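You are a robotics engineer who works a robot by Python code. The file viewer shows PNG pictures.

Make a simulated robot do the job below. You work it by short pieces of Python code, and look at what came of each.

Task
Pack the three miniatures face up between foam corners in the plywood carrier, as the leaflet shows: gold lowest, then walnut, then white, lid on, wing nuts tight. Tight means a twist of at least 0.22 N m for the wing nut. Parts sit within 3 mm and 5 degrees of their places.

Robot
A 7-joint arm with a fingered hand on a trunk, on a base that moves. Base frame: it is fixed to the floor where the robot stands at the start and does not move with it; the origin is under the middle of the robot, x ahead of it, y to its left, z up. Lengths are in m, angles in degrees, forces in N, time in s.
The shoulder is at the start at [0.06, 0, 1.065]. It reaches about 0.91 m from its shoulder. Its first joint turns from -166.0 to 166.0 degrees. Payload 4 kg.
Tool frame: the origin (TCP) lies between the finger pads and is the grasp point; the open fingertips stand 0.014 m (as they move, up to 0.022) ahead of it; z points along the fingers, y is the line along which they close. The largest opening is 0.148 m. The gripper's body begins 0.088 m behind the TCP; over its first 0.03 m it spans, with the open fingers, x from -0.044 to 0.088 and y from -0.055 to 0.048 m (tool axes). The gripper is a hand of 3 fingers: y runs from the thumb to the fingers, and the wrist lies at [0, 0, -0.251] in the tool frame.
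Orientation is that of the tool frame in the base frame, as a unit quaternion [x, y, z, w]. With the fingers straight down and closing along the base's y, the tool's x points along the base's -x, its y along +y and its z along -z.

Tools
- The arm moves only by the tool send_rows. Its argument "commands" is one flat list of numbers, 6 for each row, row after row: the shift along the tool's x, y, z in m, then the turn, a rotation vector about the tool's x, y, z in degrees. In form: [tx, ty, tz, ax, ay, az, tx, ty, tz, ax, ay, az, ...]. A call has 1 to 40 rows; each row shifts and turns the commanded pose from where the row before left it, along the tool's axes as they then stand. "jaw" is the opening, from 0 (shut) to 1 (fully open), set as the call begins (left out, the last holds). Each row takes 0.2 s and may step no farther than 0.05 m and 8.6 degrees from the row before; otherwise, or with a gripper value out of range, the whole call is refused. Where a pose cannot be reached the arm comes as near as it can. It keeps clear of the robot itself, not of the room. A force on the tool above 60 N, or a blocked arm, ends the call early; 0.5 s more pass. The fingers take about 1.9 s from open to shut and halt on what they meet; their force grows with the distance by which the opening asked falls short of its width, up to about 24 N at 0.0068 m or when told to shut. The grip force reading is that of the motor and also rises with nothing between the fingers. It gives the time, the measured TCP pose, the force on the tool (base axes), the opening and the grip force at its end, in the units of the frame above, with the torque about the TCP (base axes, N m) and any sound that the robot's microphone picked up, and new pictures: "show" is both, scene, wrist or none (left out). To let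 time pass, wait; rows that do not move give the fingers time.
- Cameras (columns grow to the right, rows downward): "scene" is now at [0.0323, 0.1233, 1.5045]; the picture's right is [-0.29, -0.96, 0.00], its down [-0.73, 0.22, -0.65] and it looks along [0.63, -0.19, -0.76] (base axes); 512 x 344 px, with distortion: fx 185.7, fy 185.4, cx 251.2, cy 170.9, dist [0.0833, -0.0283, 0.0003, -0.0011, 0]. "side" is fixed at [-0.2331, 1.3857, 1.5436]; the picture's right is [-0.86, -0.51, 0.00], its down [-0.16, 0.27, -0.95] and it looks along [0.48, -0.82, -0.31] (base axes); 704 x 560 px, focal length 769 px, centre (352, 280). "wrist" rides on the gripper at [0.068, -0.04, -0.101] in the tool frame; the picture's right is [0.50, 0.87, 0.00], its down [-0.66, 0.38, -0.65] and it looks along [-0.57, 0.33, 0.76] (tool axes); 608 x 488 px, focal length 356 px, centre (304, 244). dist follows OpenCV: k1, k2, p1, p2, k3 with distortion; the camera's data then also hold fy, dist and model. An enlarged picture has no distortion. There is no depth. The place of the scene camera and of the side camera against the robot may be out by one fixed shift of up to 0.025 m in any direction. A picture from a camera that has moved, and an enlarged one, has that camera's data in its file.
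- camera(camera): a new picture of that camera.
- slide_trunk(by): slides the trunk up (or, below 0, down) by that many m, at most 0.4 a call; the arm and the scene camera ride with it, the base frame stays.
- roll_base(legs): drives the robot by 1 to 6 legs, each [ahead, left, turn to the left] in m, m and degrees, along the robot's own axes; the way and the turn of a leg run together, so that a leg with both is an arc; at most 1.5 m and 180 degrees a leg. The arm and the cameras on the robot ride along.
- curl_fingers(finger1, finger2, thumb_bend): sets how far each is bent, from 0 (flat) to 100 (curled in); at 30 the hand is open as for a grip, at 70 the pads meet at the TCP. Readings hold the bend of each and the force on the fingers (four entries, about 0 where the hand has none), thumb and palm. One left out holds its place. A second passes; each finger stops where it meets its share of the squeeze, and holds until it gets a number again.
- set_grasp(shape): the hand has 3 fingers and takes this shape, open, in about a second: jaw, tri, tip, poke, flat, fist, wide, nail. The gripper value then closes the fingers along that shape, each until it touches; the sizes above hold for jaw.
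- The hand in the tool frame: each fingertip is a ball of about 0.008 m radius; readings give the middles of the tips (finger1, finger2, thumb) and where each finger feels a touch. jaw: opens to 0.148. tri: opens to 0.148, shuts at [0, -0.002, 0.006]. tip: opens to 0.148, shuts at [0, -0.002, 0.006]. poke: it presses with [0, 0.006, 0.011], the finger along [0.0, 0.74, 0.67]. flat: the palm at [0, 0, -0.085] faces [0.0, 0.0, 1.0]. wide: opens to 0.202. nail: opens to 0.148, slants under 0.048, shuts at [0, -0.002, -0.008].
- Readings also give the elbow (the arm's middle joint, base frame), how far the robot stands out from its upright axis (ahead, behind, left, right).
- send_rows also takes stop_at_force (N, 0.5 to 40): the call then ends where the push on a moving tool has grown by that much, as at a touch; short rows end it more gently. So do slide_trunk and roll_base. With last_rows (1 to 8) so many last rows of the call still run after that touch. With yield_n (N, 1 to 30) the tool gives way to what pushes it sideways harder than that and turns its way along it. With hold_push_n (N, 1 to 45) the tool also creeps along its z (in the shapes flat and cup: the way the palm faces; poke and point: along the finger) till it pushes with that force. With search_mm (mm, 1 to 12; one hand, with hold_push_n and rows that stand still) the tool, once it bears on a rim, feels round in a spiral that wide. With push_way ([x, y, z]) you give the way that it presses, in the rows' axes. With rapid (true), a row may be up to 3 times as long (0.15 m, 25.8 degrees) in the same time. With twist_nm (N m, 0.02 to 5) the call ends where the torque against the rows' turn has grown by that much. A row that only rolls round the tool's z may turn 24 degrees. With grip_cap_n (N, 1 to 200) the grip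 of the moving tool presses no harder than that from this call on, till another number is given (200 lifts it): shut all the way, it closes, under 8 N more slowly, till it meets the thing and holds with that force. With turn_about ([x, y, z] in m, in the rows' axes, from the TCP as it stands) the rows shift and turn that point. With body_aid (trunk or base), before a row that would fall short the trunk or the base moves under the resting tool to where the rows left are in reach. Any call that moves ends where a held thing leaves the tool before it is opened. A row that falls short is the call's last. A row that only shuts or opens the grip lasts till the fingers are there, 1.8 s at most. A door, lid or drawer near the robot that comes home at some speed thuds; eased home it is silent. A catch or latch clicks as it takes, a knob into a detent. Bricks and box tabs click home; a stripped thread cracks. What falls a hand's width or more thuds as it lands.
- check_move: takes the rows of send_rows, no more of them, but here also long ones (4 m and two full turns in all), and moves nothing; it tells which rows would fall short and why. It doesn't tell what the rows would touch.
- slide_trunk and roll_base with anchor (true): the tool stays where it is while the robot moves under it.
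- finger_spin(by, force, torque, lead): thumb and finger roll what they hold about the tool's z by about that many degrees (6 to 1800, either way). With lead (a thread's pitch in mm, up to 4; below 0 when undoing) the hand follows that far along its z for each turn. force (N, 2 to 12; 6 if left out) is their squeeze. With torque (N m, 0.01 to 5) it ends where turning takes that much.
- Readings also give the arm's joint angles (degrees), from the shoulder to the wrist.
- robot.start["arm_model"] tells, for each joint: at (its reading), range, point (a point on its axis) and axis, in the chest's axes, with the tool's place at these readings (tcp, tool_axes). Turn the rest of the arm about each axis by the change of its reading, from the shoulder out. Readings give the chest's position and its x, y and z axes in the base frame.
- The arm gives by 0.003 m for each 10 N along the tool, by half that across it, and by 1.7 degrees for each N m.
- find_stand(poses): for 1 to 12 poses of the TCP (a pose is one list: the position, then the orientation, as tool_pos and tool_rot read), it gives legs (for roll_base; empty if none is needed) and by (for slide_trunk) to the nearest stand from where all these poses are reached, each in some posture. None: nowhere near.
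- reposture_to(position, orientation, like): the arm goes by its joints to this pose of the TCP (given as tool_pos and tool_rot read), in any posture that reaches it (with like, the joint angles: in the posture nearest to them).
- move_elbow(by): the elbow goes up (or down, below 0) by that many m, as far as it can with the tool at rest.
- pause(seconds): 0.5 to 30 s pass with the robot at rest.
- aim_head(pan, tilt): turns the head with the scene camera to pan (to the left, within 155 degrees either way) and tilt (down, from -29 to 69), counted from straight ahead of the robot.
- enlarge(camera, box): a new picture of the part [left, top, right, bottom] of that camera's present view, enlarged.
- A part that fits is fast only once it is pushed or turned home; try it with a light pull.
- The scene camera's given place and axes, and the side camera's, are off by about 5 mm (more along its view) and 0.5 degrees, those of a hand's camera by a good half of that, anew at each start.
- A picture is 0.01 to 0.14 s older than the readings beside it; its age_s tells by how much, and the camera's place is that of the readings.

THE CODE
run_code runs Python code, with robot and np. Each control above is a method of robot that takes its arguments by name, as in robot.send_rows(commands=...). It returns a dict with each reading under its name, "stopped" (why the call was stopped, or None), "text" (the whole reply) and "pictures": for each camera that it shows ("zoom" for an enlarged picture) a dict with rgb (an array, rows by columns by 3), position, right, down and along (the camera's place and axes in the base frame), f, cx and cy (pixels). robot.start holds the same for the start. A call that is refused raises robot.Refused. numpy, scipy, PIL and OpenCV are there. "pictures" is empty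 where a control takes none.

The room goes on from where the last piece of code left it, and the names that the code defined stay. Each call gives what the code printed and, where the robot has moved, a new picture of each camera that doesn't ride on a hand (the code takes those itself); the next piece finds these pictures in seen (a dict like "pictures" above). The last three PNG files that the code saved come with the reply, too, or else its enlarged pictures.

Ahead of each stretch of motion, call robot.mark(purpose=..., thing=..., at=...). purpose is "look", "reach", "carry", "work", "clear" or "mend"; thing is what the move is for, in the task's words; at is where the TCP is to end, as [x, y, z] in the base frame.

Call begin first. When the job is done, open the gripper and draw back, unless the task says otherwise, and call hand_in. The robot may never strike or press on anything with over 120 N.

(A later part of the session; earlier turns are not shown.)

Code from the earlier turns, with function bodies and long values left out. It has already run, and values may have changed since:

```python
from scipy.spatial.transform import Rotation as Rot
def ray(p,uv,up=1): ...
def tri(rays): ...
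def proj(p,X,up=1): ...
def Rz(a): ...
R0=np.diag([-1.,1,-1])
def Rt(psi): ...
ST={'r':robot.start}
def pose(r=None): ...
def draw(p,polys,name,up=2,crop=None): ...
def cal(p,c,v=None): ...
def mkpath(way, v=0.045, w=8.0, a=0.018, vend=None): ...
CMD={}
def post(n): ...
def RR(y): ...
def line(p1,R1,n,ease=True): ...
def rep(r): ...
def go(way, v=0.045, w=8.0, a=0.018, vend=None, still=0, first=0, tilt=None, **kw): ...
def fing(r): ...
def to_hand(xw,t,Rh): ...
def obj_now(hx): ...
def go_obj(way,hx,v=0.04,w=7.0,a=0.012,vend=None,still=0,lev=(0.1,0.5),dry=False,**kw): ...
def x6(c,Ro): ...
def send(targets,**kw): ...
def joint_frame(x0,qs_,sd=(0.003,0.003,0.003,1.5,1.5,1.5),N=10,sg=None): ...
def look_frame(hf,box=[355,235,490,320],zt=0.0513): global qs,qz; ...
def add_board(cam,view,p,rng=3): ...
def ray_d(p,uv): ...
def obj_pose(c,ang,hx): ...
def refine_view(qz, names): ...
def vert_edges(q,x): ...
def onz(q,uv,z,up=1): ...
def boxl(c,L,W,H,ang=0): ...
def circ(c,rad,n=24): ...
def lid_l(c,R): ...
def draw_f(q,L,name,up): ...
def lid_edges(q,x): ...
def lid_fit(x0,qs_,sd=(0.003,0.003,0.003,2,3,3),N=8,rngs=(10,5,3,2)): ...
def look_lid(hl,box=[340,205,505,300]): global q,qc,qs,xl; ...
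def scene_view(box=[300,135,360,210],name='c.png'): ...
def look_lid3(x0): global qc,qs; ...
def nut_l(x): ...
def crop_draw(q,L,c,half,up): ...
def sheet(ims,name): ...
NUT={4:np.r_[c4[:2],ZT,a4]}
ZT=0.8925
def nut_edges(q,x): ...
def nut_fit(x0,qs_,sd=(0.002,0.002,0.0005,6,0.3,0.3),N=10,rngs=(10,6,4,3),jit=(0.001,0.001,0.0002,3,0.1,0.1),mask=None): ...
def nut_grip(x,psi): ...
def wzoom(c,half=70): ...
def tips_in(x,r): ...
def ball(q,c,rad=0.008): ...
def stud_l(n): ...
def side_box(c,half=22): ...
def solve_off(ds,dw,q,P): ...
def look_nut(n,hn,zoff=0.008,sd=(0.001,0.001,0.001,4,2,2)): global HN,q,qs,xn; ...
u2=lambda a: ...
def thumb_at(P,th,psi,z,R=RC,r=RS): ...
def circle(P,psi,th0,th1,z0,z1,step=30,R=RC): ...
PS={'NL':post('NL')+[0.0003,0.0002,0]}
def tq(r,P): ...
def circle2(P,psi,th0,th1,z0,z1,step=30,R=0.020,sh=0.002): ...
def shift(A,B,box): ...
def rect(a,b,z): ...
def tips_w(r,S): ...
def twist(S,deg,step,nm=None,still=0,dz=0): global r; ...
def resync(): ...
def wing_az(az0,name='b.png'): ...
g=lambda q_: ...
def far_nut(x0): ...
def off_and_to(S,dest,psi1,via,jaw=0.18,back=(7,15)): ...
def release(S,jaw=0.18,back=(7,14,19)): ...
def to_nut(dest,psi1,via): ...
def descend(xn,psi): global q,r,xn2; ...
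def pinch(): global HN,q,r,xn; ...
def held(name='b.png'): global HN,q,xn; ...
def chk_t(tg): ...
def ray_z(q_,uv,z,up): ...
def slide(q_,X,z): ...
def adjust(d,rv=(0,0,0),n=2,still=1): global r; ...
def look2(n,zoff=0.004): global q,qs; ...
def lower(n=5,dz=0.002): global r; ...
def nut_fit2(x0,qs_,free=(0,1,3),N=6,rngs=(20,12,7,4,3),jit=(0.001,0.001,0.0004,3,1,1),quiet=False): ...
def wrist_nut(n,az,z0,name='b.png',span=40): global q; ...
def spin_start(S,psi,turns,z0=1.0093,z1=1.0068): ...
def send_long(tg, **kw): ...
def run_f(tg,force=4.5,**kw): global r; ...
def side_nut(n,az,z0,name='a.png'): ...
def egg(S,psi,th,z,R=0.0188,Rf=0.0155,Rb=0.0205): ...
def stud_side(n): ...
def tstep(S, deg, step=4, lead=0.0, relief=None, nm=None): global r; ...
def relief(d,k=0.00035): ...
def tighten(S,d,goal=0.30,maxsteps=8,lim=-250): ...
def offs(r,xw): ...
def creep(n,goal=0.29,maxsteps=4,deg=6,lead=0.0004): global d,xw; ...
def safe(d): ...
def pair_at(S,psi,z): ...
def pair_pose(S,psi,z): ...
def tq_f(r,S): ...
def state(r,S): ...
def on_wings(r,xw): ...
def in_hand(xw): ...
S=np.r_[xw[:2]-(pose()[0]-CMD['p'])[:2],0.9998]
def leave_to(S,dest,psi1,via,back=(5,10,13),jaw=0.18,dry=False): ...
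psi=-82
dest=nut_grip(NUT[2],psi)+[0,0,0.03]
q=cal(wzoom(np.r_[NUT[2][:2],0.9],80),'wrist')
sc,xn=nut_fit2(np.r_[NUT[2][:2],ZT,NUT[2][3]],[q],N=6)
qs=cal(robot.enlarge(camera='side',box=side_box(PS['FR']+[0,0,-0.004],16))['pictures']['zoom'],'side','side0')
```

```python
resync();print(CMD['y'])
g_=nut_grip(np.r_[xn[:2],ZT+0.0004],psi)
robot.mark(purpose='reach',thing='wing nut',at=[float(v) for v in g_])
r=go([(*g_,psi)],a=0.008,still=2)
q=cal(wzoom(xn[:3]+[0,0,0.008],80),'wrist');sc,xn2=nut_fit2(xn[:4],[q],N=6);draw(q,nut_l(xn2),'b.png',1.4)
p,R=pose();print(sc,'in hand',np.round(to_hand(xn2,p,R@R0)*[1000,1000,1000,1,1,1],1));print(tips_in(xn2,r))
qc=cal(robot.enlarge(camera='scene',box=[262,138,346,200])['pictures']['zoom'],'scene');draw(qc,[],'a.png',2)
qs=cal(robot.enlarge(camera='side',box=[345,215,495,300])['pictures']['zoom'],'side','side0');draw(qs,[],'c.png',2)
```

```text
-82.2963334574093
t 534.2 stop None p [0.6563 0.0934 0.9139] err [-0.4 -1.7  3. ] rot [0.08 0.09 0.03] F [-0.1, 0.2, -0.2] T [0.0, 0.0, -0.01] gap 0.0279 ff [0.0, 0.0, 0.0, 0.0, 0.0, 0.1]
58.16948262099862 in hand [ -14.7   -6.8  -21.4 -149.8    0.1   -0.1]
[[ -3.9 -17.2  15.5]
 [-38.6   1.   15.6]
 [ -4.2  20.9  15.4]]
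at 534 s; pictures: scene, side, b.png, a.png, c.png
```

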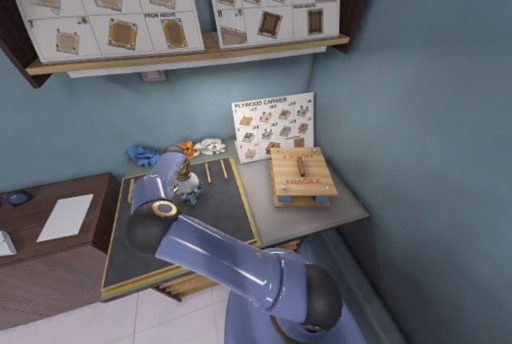

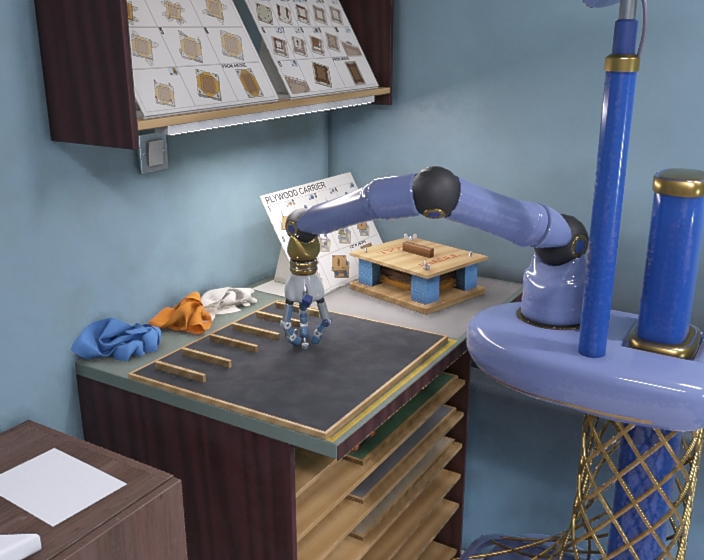

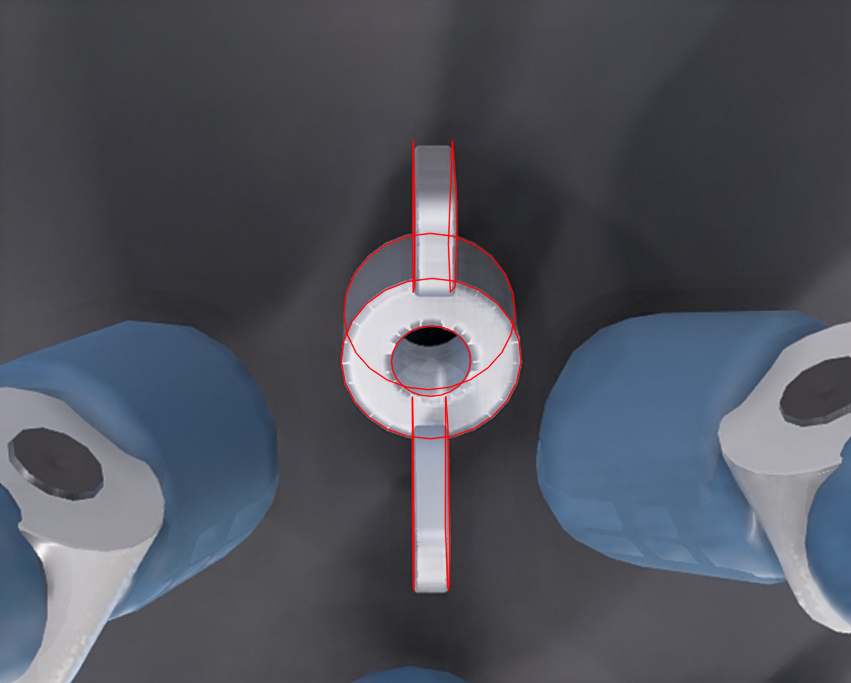

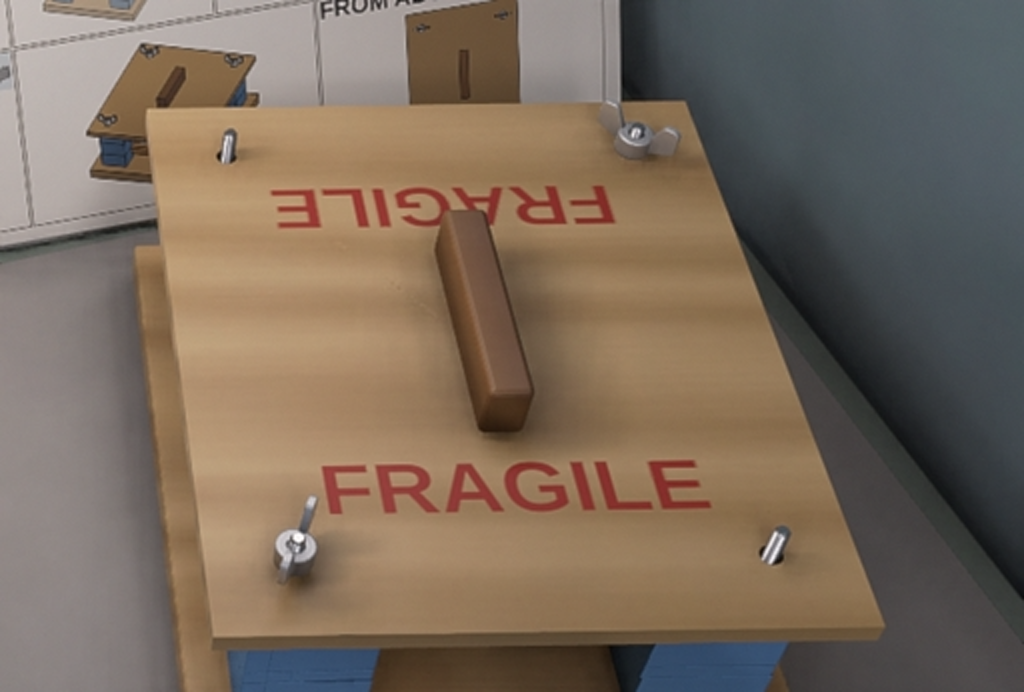

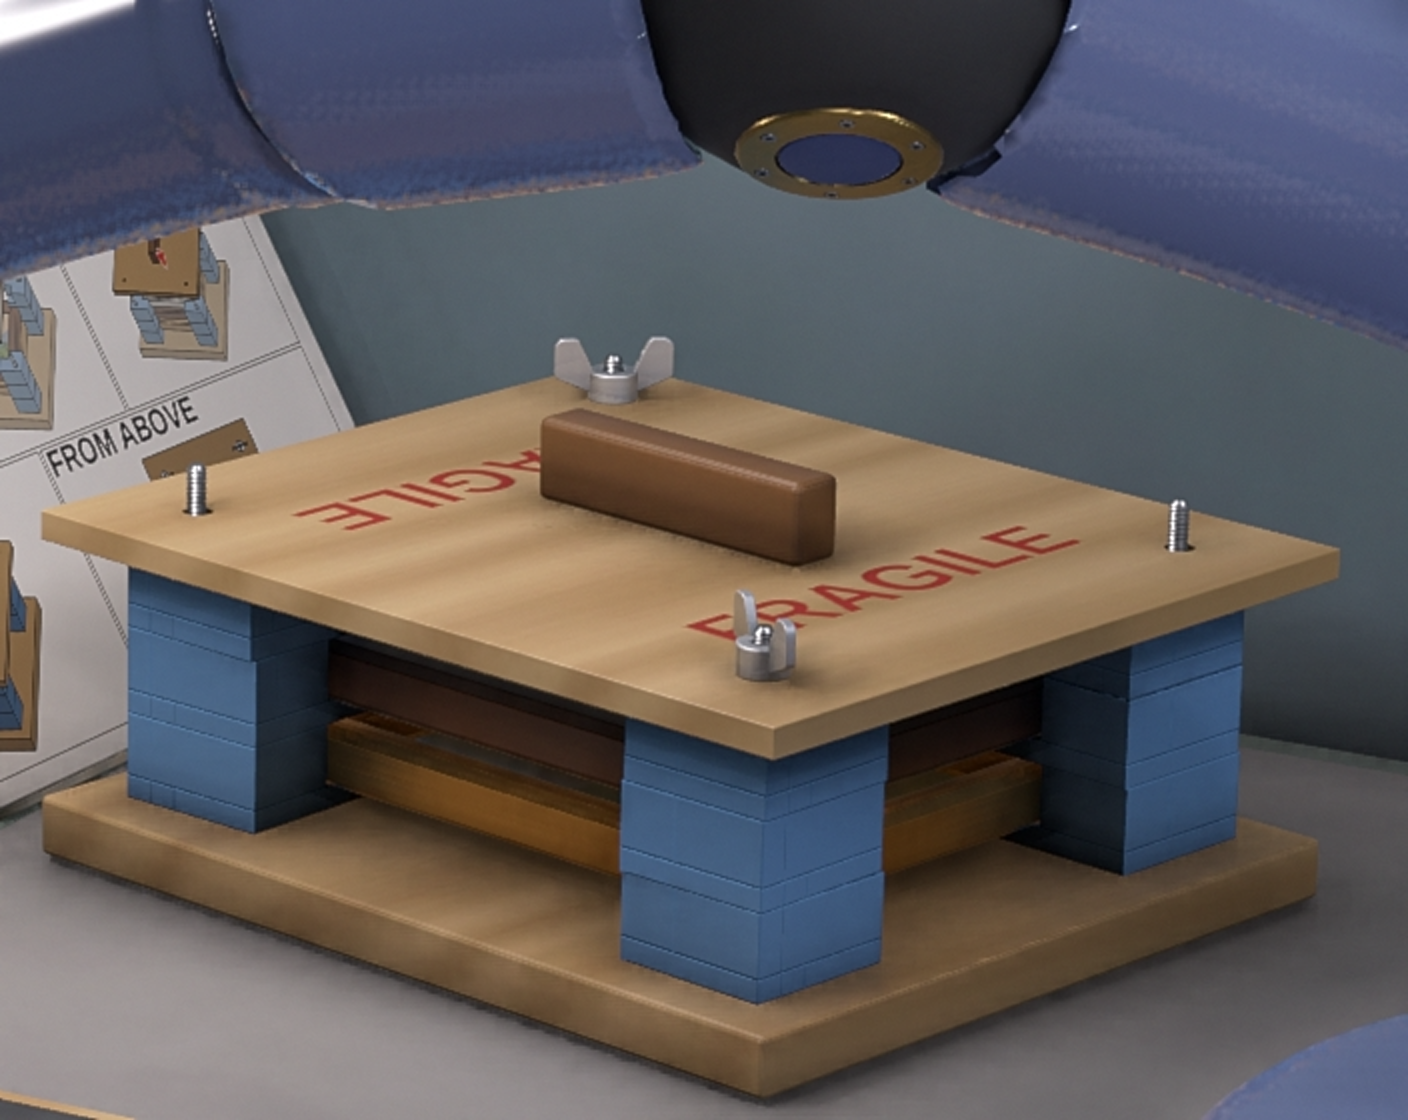

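```python
px={'FL':((231,133),(197,467)),'NR':((783,532),(1179,502)),'NL':((299,539),(764,628)),'FR':((637,131),(613,357))}
TT={}
for n,(a,b) in px.items():
    X,e=tri([ray(qc,a,2),ray(qs,b,2)]);TT[n]=X;print(n,np.round(X*1000,1),np.round(np.array(e)*1000,1),'scene@z',np.round(ray_z(qc,a,0.9998,2)*1000,1),'side@z',np.round(ray_z(qs,b,0.9998,2)*1000,1),np.round(PS.get(n,post(n))*1000,1))
resync()
g_=nut_grip(np.r_[xn2[:2],ZT+0.0002],psi)
r=send(line(g_,Rt(psi),2)+[(g_,Rt(psi))]);CMD['y']=psi;rep(r)
```

```text
FL [ 744.8 -333.8  999.1] [0.1 0.1] scene@z [ 744.  -333.4  999.8] side@z [ 743.9 -331.9  999.8] [ 739.5 -343.8  999.8]
NR [ 488.3 -442.8  999.3] [0.3 0.3] scene@z [ 487.6 -442.5  999.8] side@z [ 488.  -441.4  999.8] [ 475.4 -433.4  999.8]
NL [ 537.2 -274.4  999.1] [0.3 0.3] scene@z [ 536.4 -274.1  999.8] side@z [ 536.6 -272.5  999.8] [ 538.1 -266.   999.8]
FR [ 694.5 -500.5  999.8] [0.8 0.8] scene@z [ 693.4 -500.3  999.8] side@z [ 696.  -501.9  999.8] [ 697.1 -502.3  999.8]
t 534.9 stop None p [0.657  0.0923 0.9091] err [-0.6 -1.8 -1.6] rot [0.08 0.09 0.03] F [-1.0, 0.4, 0.4] T [0.01, -0.03, -0.01] gap 0.0279 ff [0.0, 0.0, 0.0, 0.1, 0.0, 0.0]
at 535 s; pictures: scene, side
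```

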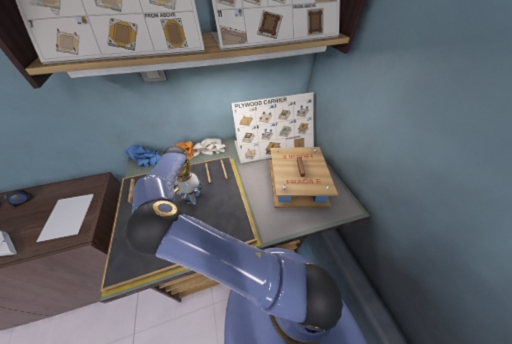

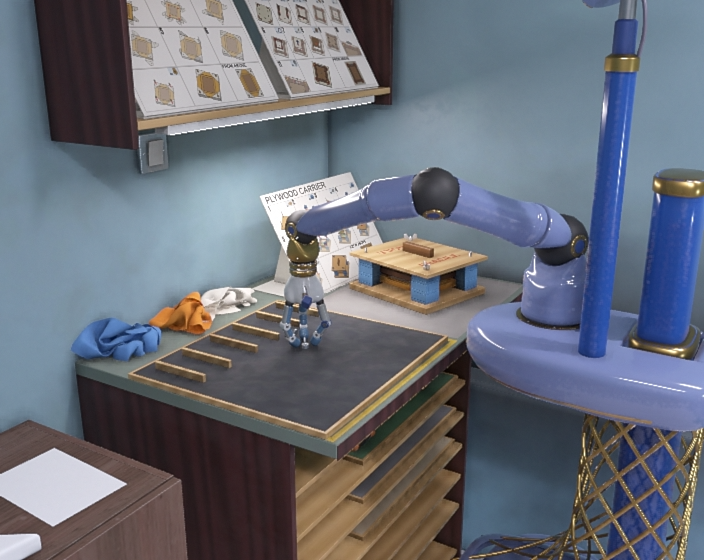

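```python
post_old=post
NP={'FL':np.array([0.7444,-0.3333,0.9998]),'NR':np.array([0.4881,-0.4424,0.9998]),'NL':np.array([0.5369,-0.2737,0.9998]),'FR':np.array([0.6958,-0.5019,0.9998])}
def post(n): return NP[n].copy()
SOFF={n:np.zeros(2) for n in NP};PS={n:post(n) for n in NP}
r=robot.curl_fingers(finger1=72.8,finger2=71.0,thumb_bend=72.4);ST['r']=r;rep(r);fing(r)
p,R=pose();x0=np.r_[(p+R@R0@[-0.0135,-0.0078,0])[:2],ZT,CMD['y']+33]
q=cal(wzoom(x0[:3]+[0,0,0.008],80),'wrist');sc,xn=nut_fit2(x0,[q],N=8,jit=(0.001,0.001,0.0004,4,1,1));draw(q,nut_l(xn),'b.png',1.4)
HN_=to_hand(xn,p,R@R0);print(sc,'in hand',np.round(HN_*[1000,1000,1000,1,1,1],1));print(tips_in(xn,r))
qs=cal(robot.enlarge(camera='side',box=side_box(xn[:3]+[0,0,0.008],20))['pictures']['zoom'],'side','side0');draw(qs,nut_l(xn),'a.png',1.3)
```

```text
t 536.2 stop None p [0.6568 0.0925 0.9093] err [-0.8 -1.6 -1.4] rot [0.08 0.09 0.03] F [0.3, 0.2, 1.0] T [0.02, 0.02, -0.01] gap 0.0006 ff [2.9, 0.1, 0.1, 0.1, 3.5, 0.0]
bend [69.0, 69.0, 70.0] r [0.011, 0.0097, 0.0071] [[0.0092, 0.006, 0.0052], [-0.0082, 0.0051, 0.0058], [-0.0006, -0.0071, 0.0051]] ff [2.9, 0.1, 0.1, 0.1, 3.5, 0.0] [[0.0052, 0.0008, 0.0062], None, [0.0017, -0.0015, 0.0051]]
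39.52102048161962 in hand [-14.5  -7.2 -16.8  33.6   0.1  -0.1]
[[11.8  8.  11.6]
 [25.8 -2.3 11. ]
 [12.7 -8.3 11.7]]
at 536 s; pictures: scene, side, b.png, a.png
```

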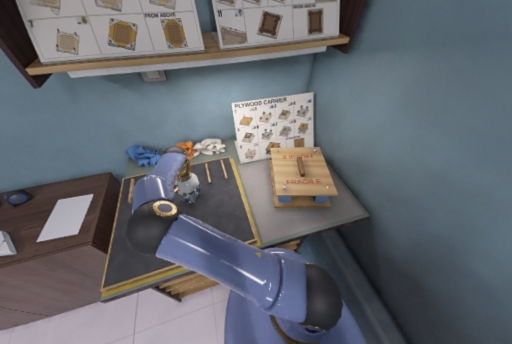

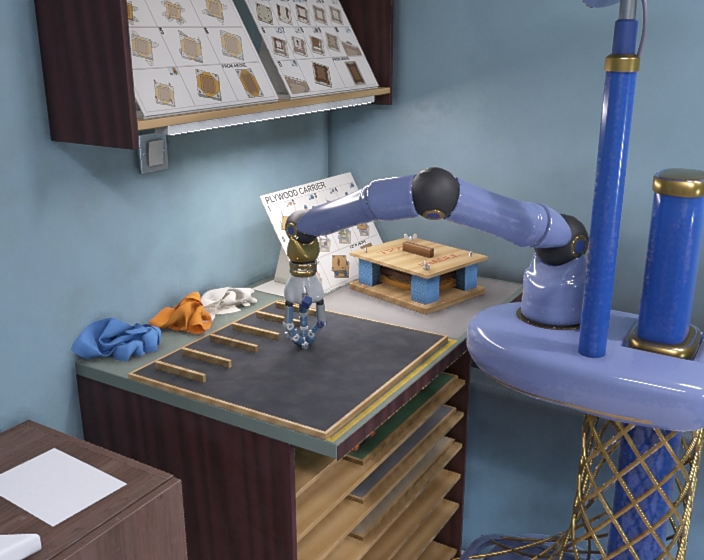

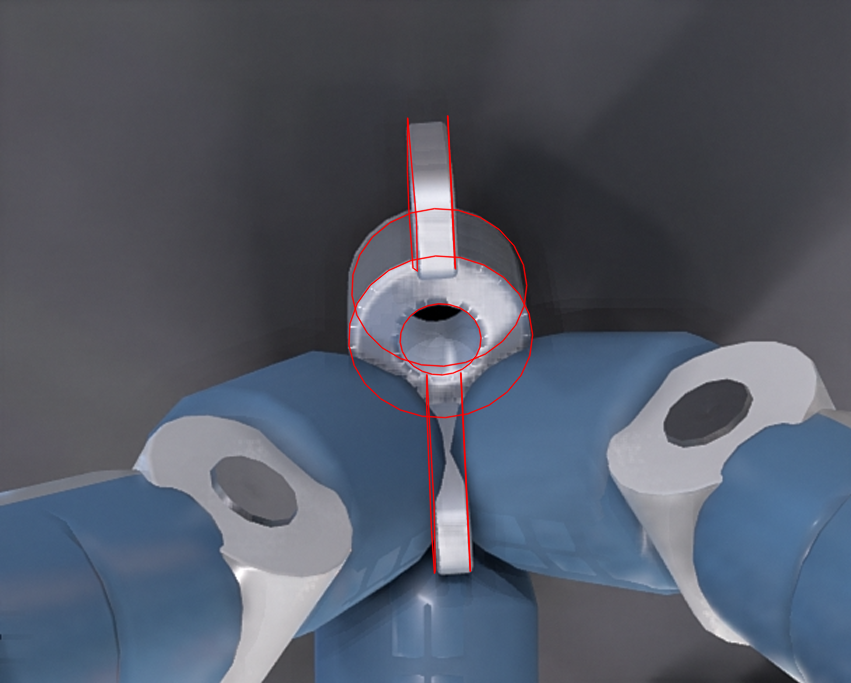

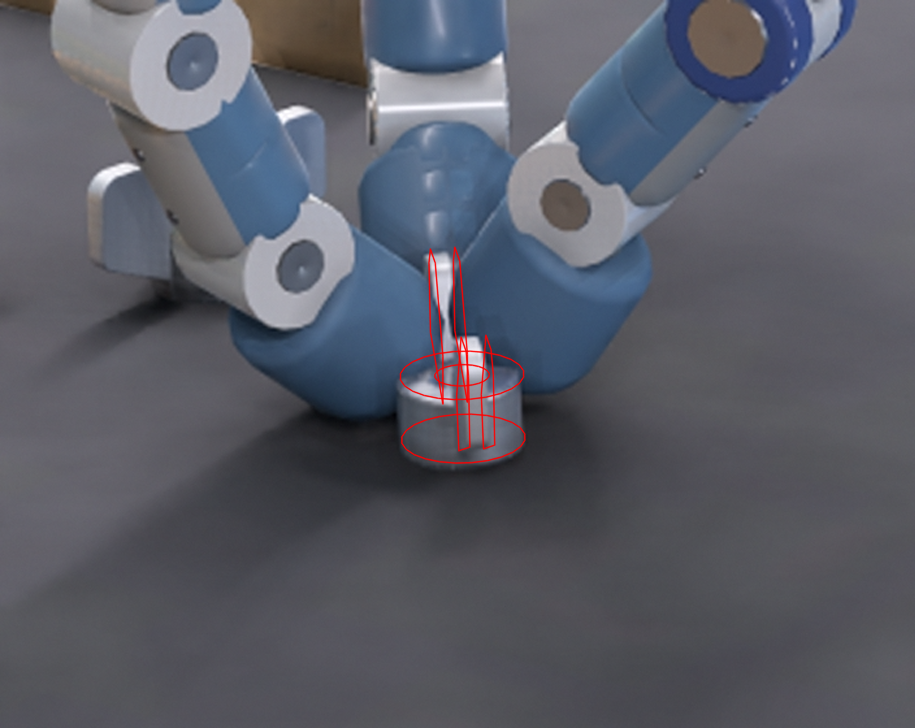

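```python
HN=HN_.copy();HN[2]=-0.0172
ql=cal(robot.enlarge(camera='scene',box=[222,82,330,170])['pictures']['zoom'],'scene');draw(ql,[],'a.png',2)
qs=cal(robot.enlarge(camera='side',box=[250,160,505,364])['pictures']['zoom'],'side','side0')
print(ql['rgb'].shape,qs['rgb'].shape)
for z in (0.8825,0.885,0.89): print(np.round(ray_z(qs,(243,583),z,1.5),3))
```

```text
(346, 512, 3) (560, 704, 3)
[ 0.822 -0.167  0.882]
[ 0.818 -0.161  0.885]
[ 0.811 -0.149  0.89 ]
at 536 s; pictures: a.png
```

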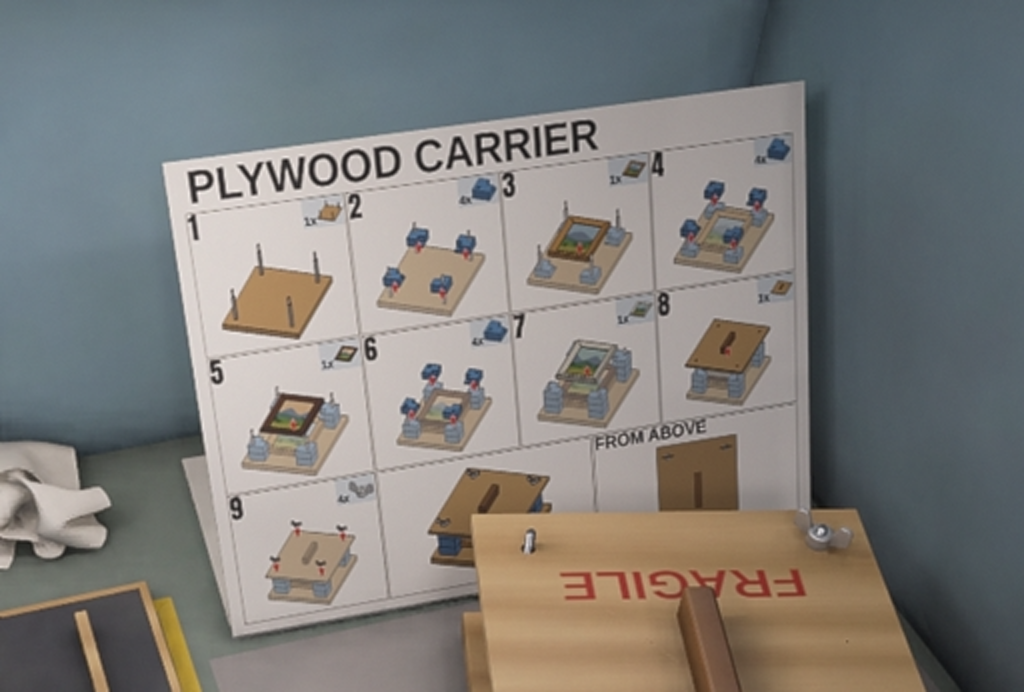

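```python
LF=[tri([ray(ql,a,2),ray(qs,b,1.5)])[0] for a,b in (((233,636),(243,583)),((164,163),(46,150)),((804,81),(416,51)))];print(np.round(LF,3))
nL=np.cross(LF[1]-LF[0],LF[2]-LF[1]);nL/=np.linalg.norm(nL);nL*=-np.sign(nL[0]);print(nL)
for z in(1.0,1.06,1.12): print(z,'clear from FL',round(float((np.r_[post('FL')[:2],z]-LF[0])@nL),3))
def way_to(n,psi):
    c,Ro=obj_now(HN);y0=CMD['y']+HN[3];y1=psi+HN[3];P=post(n)
    return [(c[0],c[1],c[2]+0.06,y0,0.03),(c[0]+0.3*(P[0]-c[0]),c[1]+0.35*(P[1]-c[1]),1.04,y0+0.4*(y1-y0),0.08),(P[0],P[1],1.04,y1,0.025),(P[0],P[1],P[2]+0.009,y1)]
for ps in(-135,-30):
    go_obj(way_to('FL',ps),HN,still=2,dry=True)
```

```text
[[ 0.82  -0.163  0.884]
 [ 0.97  -0.172  1.145]
 [ 0.947 -0.591  1.144]]
[-0.8652  0.0462  0.4993]
1.0 clear from FL 0.115
1.06 clear from FL 0.145
1.12 clear from FL 0.175
19 every row is in reach
fingertips at the last pose, as now bent (base frame): [[0.75, -0.347, 1.02], [0.737, -0.358, 1.02], [0.734, -0.344, 1.021]]
19 every row is in reach
fingertips at the last pose, as now bent (base frame): [[0.756, -0.325, 1.02], [0.77, -0.334, 1.02], [0.757, -0.341, 1.021]]
at 536 s; pictures: scene, side
```

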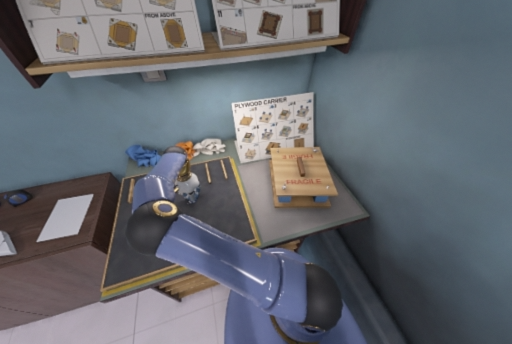

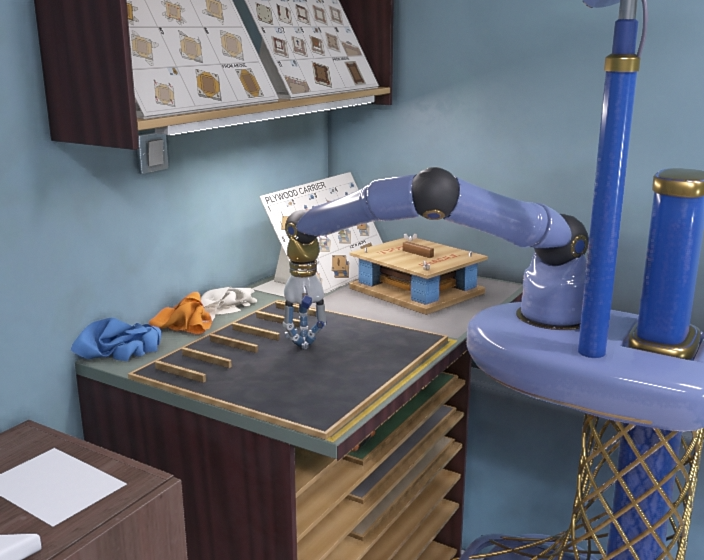

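```python
CMD['p']=CMD['p']+np.array([-0.0004,-0.0008,-0.0007])
psi=-30;n='FL'
robot.mark(purpose='carry',thing='wing nut',at=[float(v) for v in post(n)-Rz(psi)@HN[:3]-[0,0,0.009]])
r=go_obj(way_to(n,psi),HN,still=2);fing(r)
xm=look2(n)
```

```text
t 540.5 stop None p [ 0.761  -0.3339  1.0252] err [ 0.4  0.4 -0.8] rot [-0.08  0.39 -0.13] F [0.0, 0.3, 0.1] T [0.01, -0.01, -0.02] gap 0.0001 ff [4.5, 0.0, 0.0, 0.1, 6.1, 0.0]
bend [68.0, 69.0, 71.0] r [0.0117, 0.0101, 0.0049] [[0.0092, 0.0072, 0.006], [-0.0083, 0.0058, 0.0063], [0.0002, -0.0049, 0.0049]] ff [4.5, 0.0, 0.0, 0.1, 6.1, 0.0] [[0.0051, 0.0018, 0.0051], None, [0.0007, 0.0, 0.0048]]
readings [0.2 0.4 8.3]
px/mm side 8.91
at 541 s; pictures: scene, side, a.png, b.png
```

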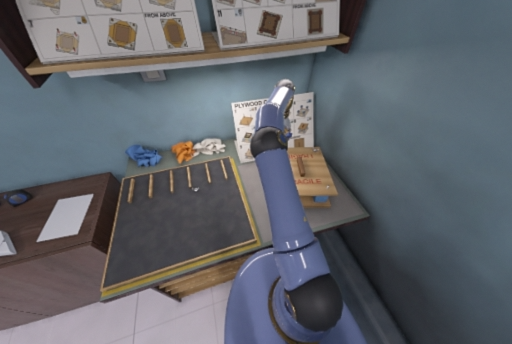

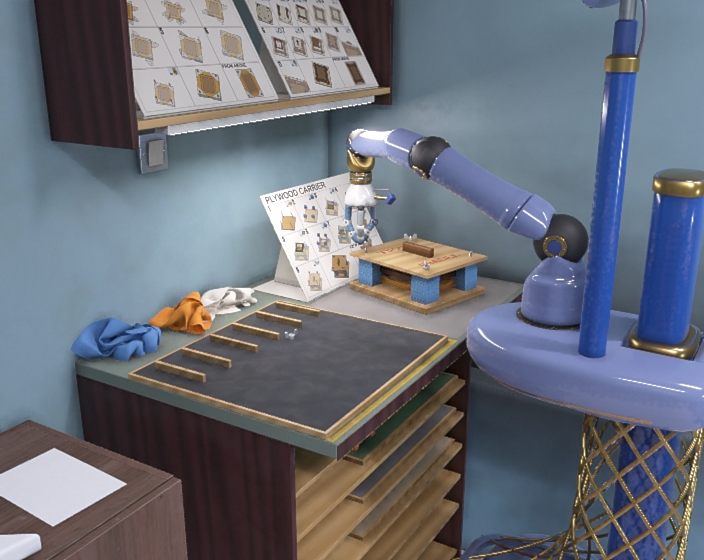

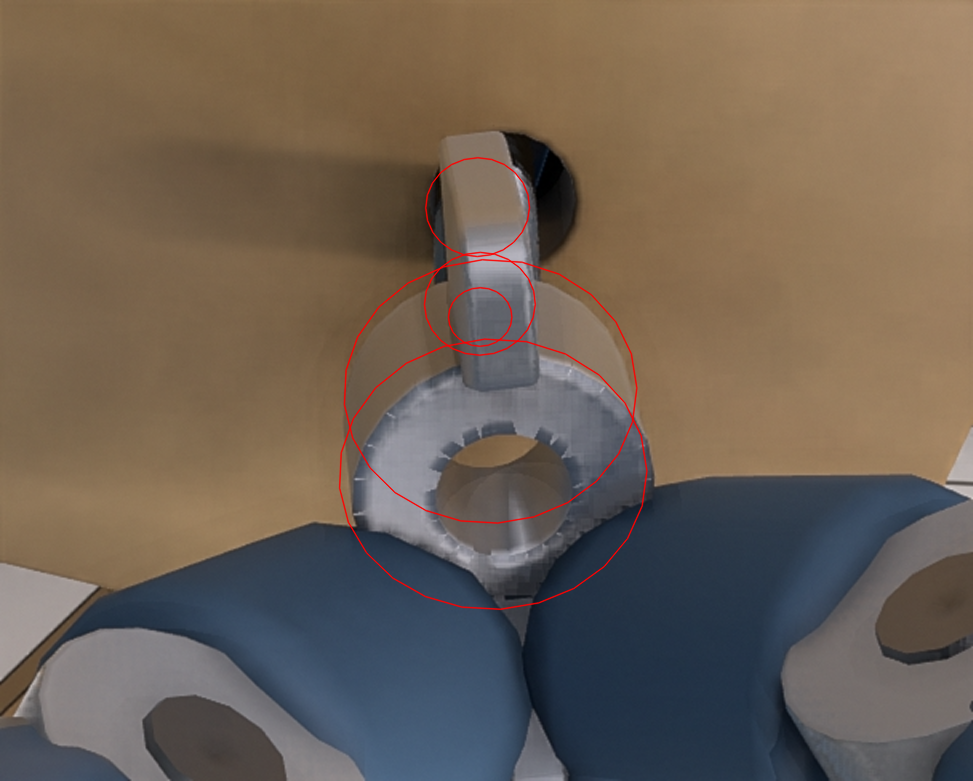

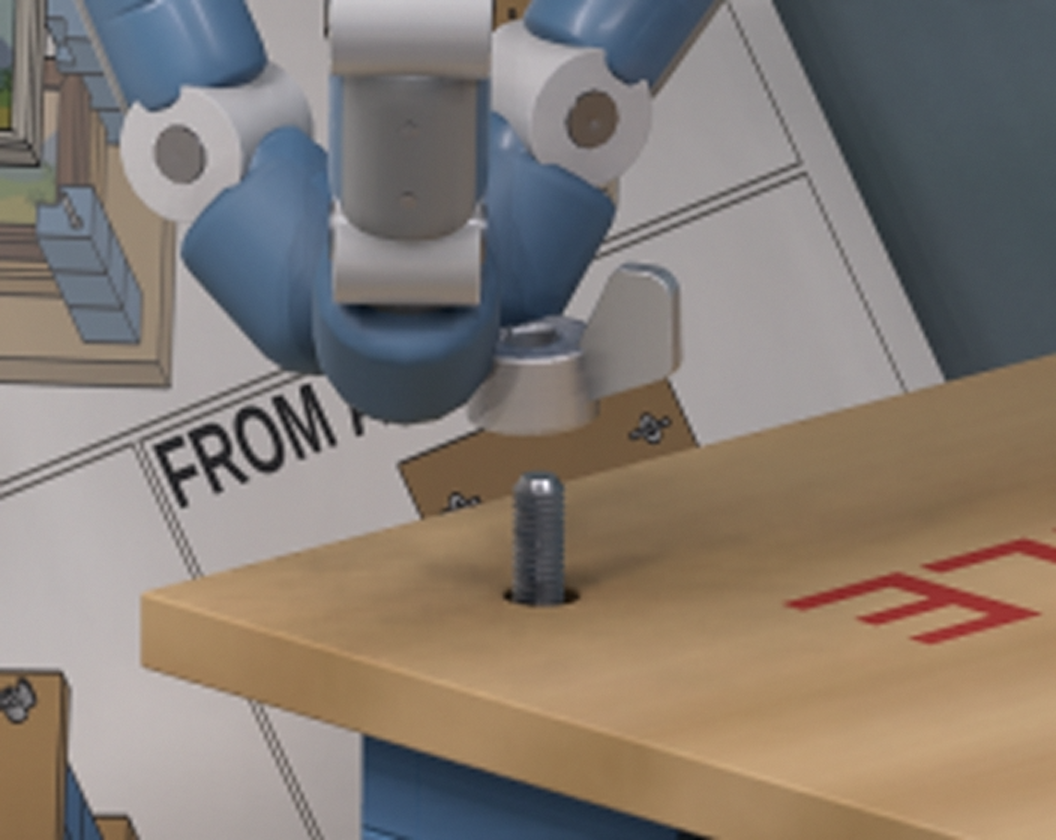

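```python
def shift_cam(q_,X,uv,up):
    # move the camera sideways so that X falls on pixel uv
    o,d=ray(q_,uv,up);q2=dict(q_);L=np.linalg.norm(X-o);q2['position']=o+(X-(o+d*L));return q2
P=post(n)
print(proj(qs,np.array([P,P-[0,0,0.0136]]),1.5),proj(q,np.array([P,P-[0,0,0.0136],P-[0,0,0.011]]),1.6))
qs2=shift_cam(qs,P-[0,0,0.0136],(539.5,597),1.5)
q=cal(wzoom(xm[:3]+[0,0,0.006],80),'wrist')
sc,x=nut_fit2(xm,[q,qs2],free=(0,1,2,3,4,5),N=10,rngs=(14,9,6,4,3),jit=(0.0007,0.0007,0.0007,3,3,3))
print(sc,np.round((x[:3]-P)*1000,2),np.round(x[3:],1),'axis',np.round(RR(x)[:,2],3))
draw(q,nut_l(x)+stud_l(n),'a.png',1.5);draw(qs2,nut_l(x)+stud_l(n),'b.png',1.3)
p,R=pose();print(np.round(to_hand(x,p,R@R0)*[1000,1000,1000,1,1,1],1))
```

```text
[[540.6054 477.7404]
 [539.9509 594.3331]] [[479.6817 316.7201]
 [477.1517 208.7373]
 [477.6073 228.1827]]
69.81705219343289 [ 0.77 -0.03  8.37] [ 0.6 -9.8  2.1] axis [0.037 0.17  0.985]
[-13.9  -7.4 -17.2  30.6  -9.2  -3.4]
at 541 s; pictures: a.png, b.png
```

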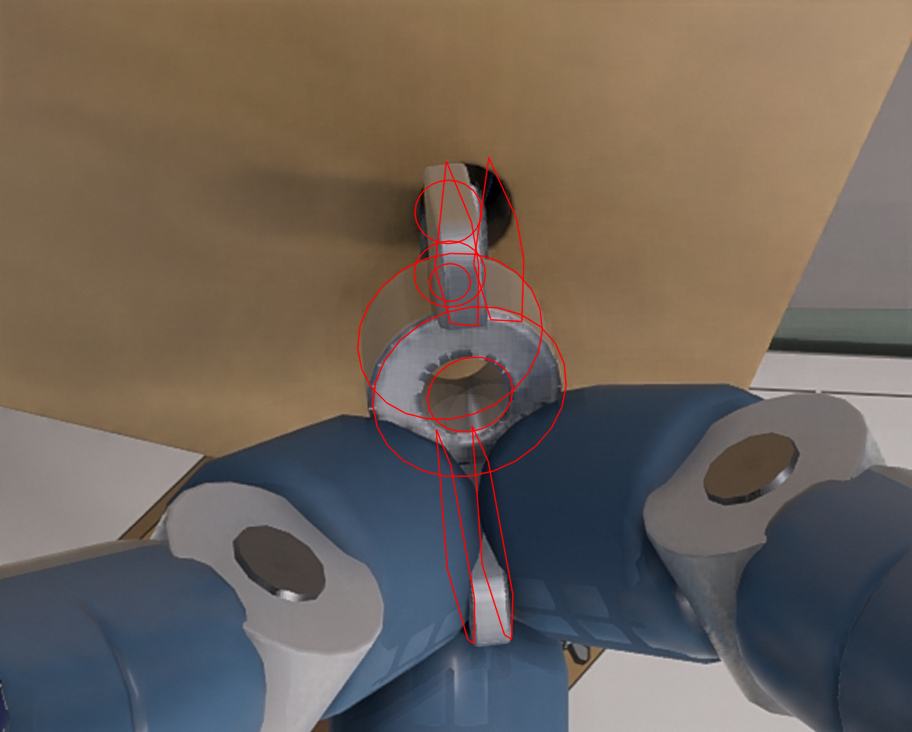

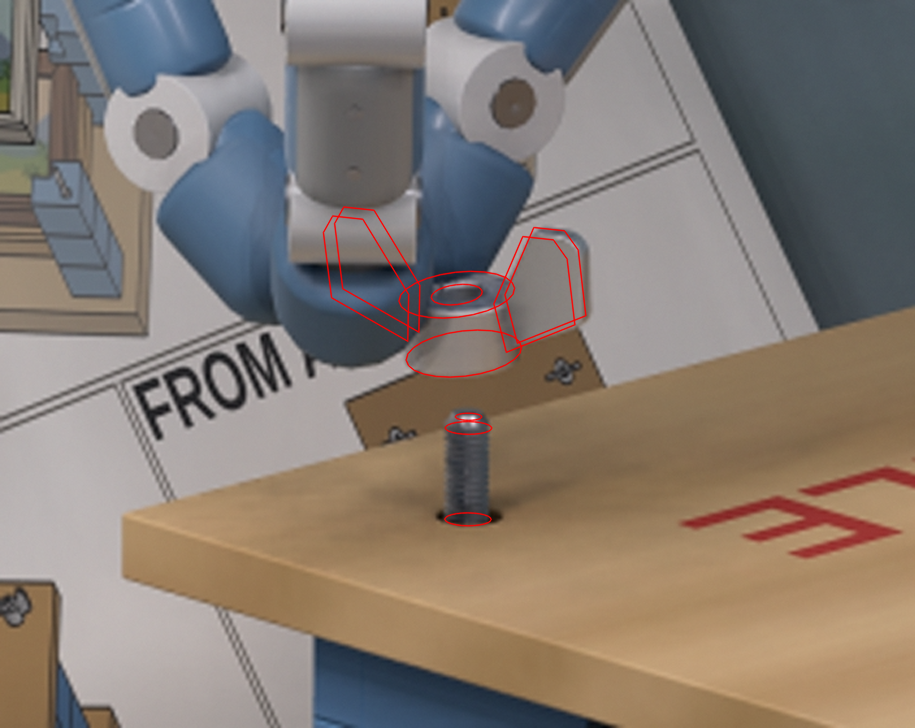

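```python
res_=[]
for yw in(3,6):
  for rx in(0,-4):
    x0=xm.copy();x0[:3]=P+[0.0008,0.0001,0.0084];x0[3:]=[yw,rx,0]
    sc,x=nut_fit2(x0,[q,qs2],free=(0,1,2,3,4,5),N=4,rngs=(7,5,4,3),jit=(0.0003,0.0003,0.0004,1,1,1));res_.append((sc,x));print(round(sc),np.round((x[:3]-P)*1000,2),np.round(x[3:],1),'axis',np.round(RR(x)[:,2],3))
sc,x=max(res_,key=lambda t:t[0])
draw(q,nut_l(x)+stud_l(n),'a.png',1.5);draw(qs2,nut_l(x)+stud_l(n),'b.png',1.3)
```

```text
70 [0.71 0.33 8.68] [ 5.4 -3.8  1. ] axis [0.018 0.066 0.998]
70 [0.66 0.26 8.59] [ 5.9 -4.8  1.9] axis [0.032 0.084 0.996]
69 [0.62 0.41 8.36] [ 5.2 -3.2  2.5] axis [0.043 0.055 0.998]
68 [0.9  0.3  8.15] [ 5.4 -3.9  0.9] axis [0.016 0.068 0.998]
at 541 s; pictures: a.png, b.png
```

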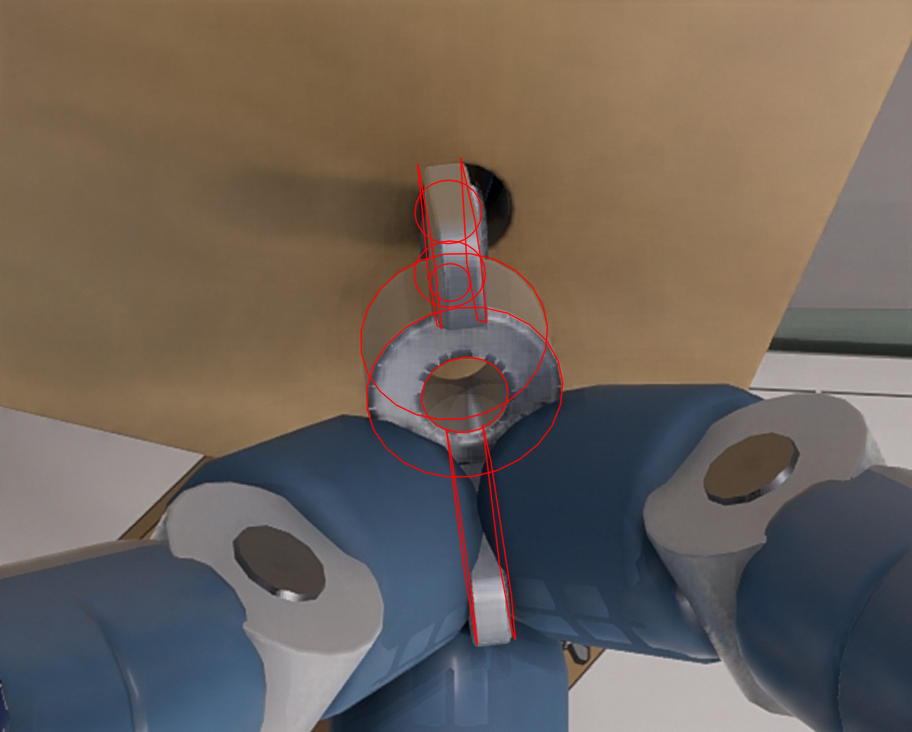

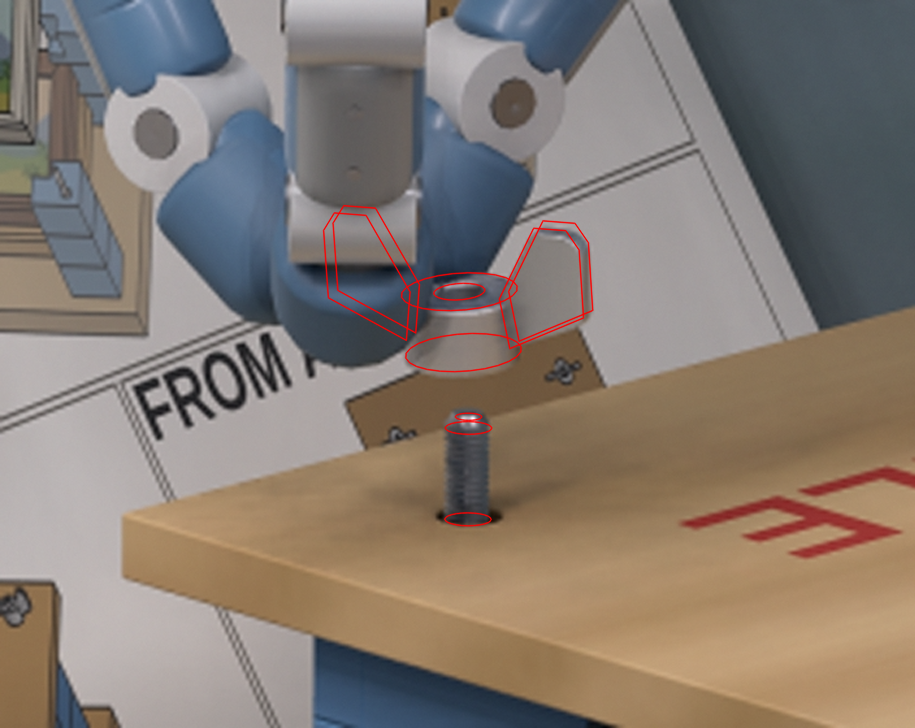

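```python
p,R=pose();HN=to_hand(x,p,R@R0);print(np.round(HN*[1000,1000,1000,1,1,1],1))
r=adjust((-0.8,0,-5.5),(3.6,0,0),n=3,still=1)
def refit(n,uvs=None):
    global q,qs,x
    P=post(n);p,R=pose();xm=x6(p+R@R0@HN[:3],R@R0@RR(HN));print('readings',np.round((xm[:3]-P)*1000,1),np.round(xm[3:],1))
    q=cal(wzoom(xm[:3]+[0,0,0.004],70),'wrist')
    qs=cal(robot.enlarge(camera='side',box=side_box(P+[0,0,0.004],14))['pictures']['zoom'],'side','side0');qs['position']=qs['position']+DS[n]
    sc,x=nut_fit2(xm,[q,qs],free=(0,1,2,3,4,5),N=6,rngs=(8,5,4,3),jit=(0.0004,0.0004,0.0004,1,1,1));print(round(sc),np.round((x[:3]-P)*1000,2),np.round(x[3:],1),'axis',np.round(RR(x)[:,2],3))
    draw(q,nut_l(x)[:3]+stud_l(n),'a.png',1.5);draw(qs,[],'b.png',1.5)
DS={'FL':qs2['position']-qs['position']};print(DS)
refit(n)
```

```text
[-14.1  -7.2 -16.9  36.   -4.7  -1.2]
t 541.4 stop None p [ 0.7605 -0.3352  1.021 ] err [0.7 0.2 0.6] rot [-0.07  0.13  0.2 ] F [-0.3, -0.5, 0.1] T [0.04, 0.0, 0.0] gap 0.0001 ff [4.5, 0.0, 0.0, 0.0, 6.1, 0.0]
{'FL': array([-0.    , -0.0001,  0.0003])}
readings [ 0.2 -0.1  4.4] [ 6.2 -1.2  1.6]
72 [0.74 0.1  4.15] [ 6.3  0.3 -2.7] axis [-0.047 -0.006  0.999]
at 541 s; pictures: scene, side, a.png, b.png
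```

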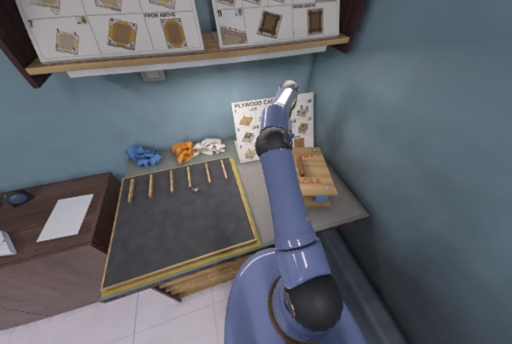

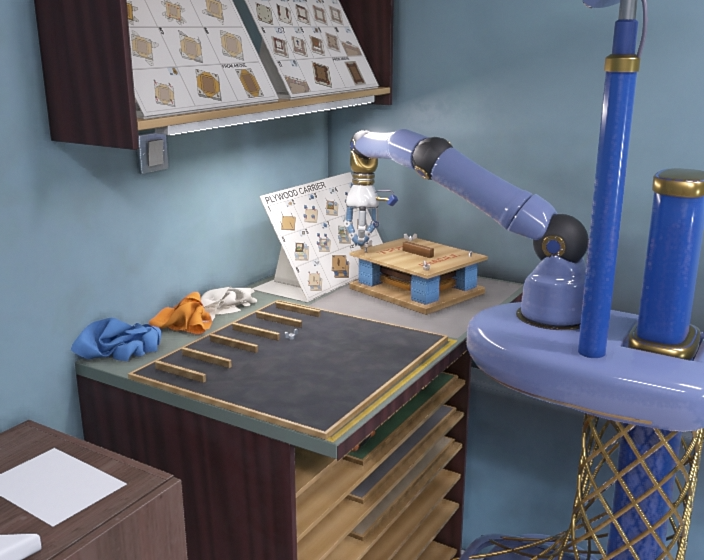

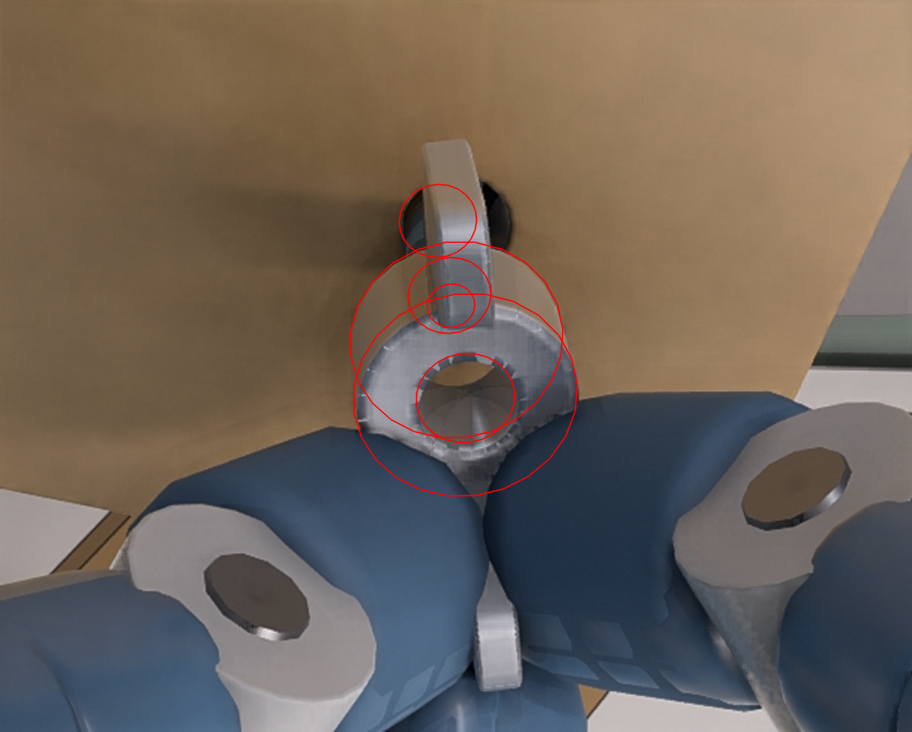

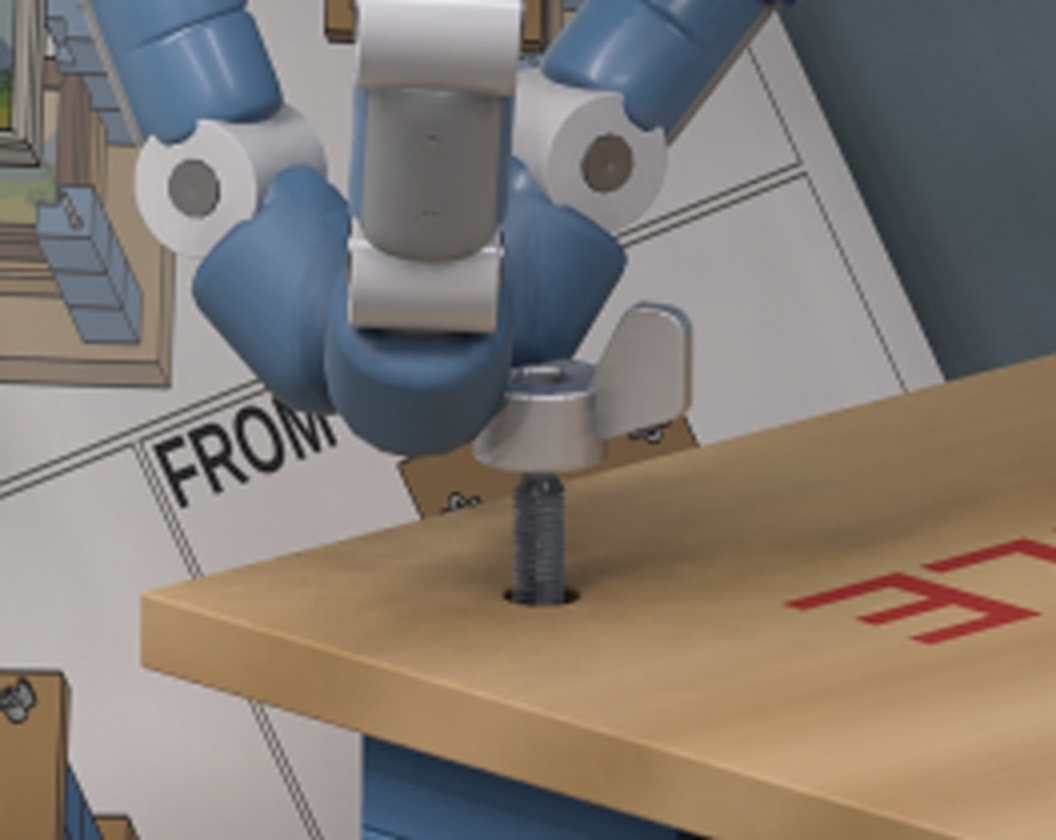

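```python
lower(8)
refit(n)
```

```text
.0003, -0.0003, 1.0]]
head pan, tilt: [-16.7, 49.2]
stopped in row 7: the force on the tool changed by as much as was asked; the commanded pose now lies on the row's line, as far along as the tool got
t 543.3 stop stopped in row 7: the force on the tool changed by as much as was asked; the commanded pose now lies on the row's line, as far along as the tool got p [ 0.7612 -0.3347  1.0096] err [1.4 0.7 0. ] rot [-0.07  0.13  0.2 ] F [-0.6, -2.0, -1.5] T [-0.03, 0.02, 0.01] gap 0.0001 ff [3.3, 2.7, 0.0, 0.0, 5.1, 0.0]
bend [70.0, 70.0, 70.0] r [0.0091, 0.008, 0.0057] [[0.0071, 0.0057, 0.0054], [-0.0072, 0.0034, 0.0064], [-0.0001, -0.0057, 0.0047]] ff [3.3, 2.7, 0.0, 0.0, 5.1, 0.0] [[0.0044, 0.001, 0.004], [-0.0004, 0.0021, 0.0063], [0.0018, -0.0019, 0.0054]]
readings [ 0.9  0.4 -7. ] [ 6.2 -1.2  1.6]
58 [ 1.03  0.34 -8.51] [ 5.  -2.9  0.4] axis [0.007 0.05  0.999]
at 543 s; pictures: scene, side, a.png, b.png
```

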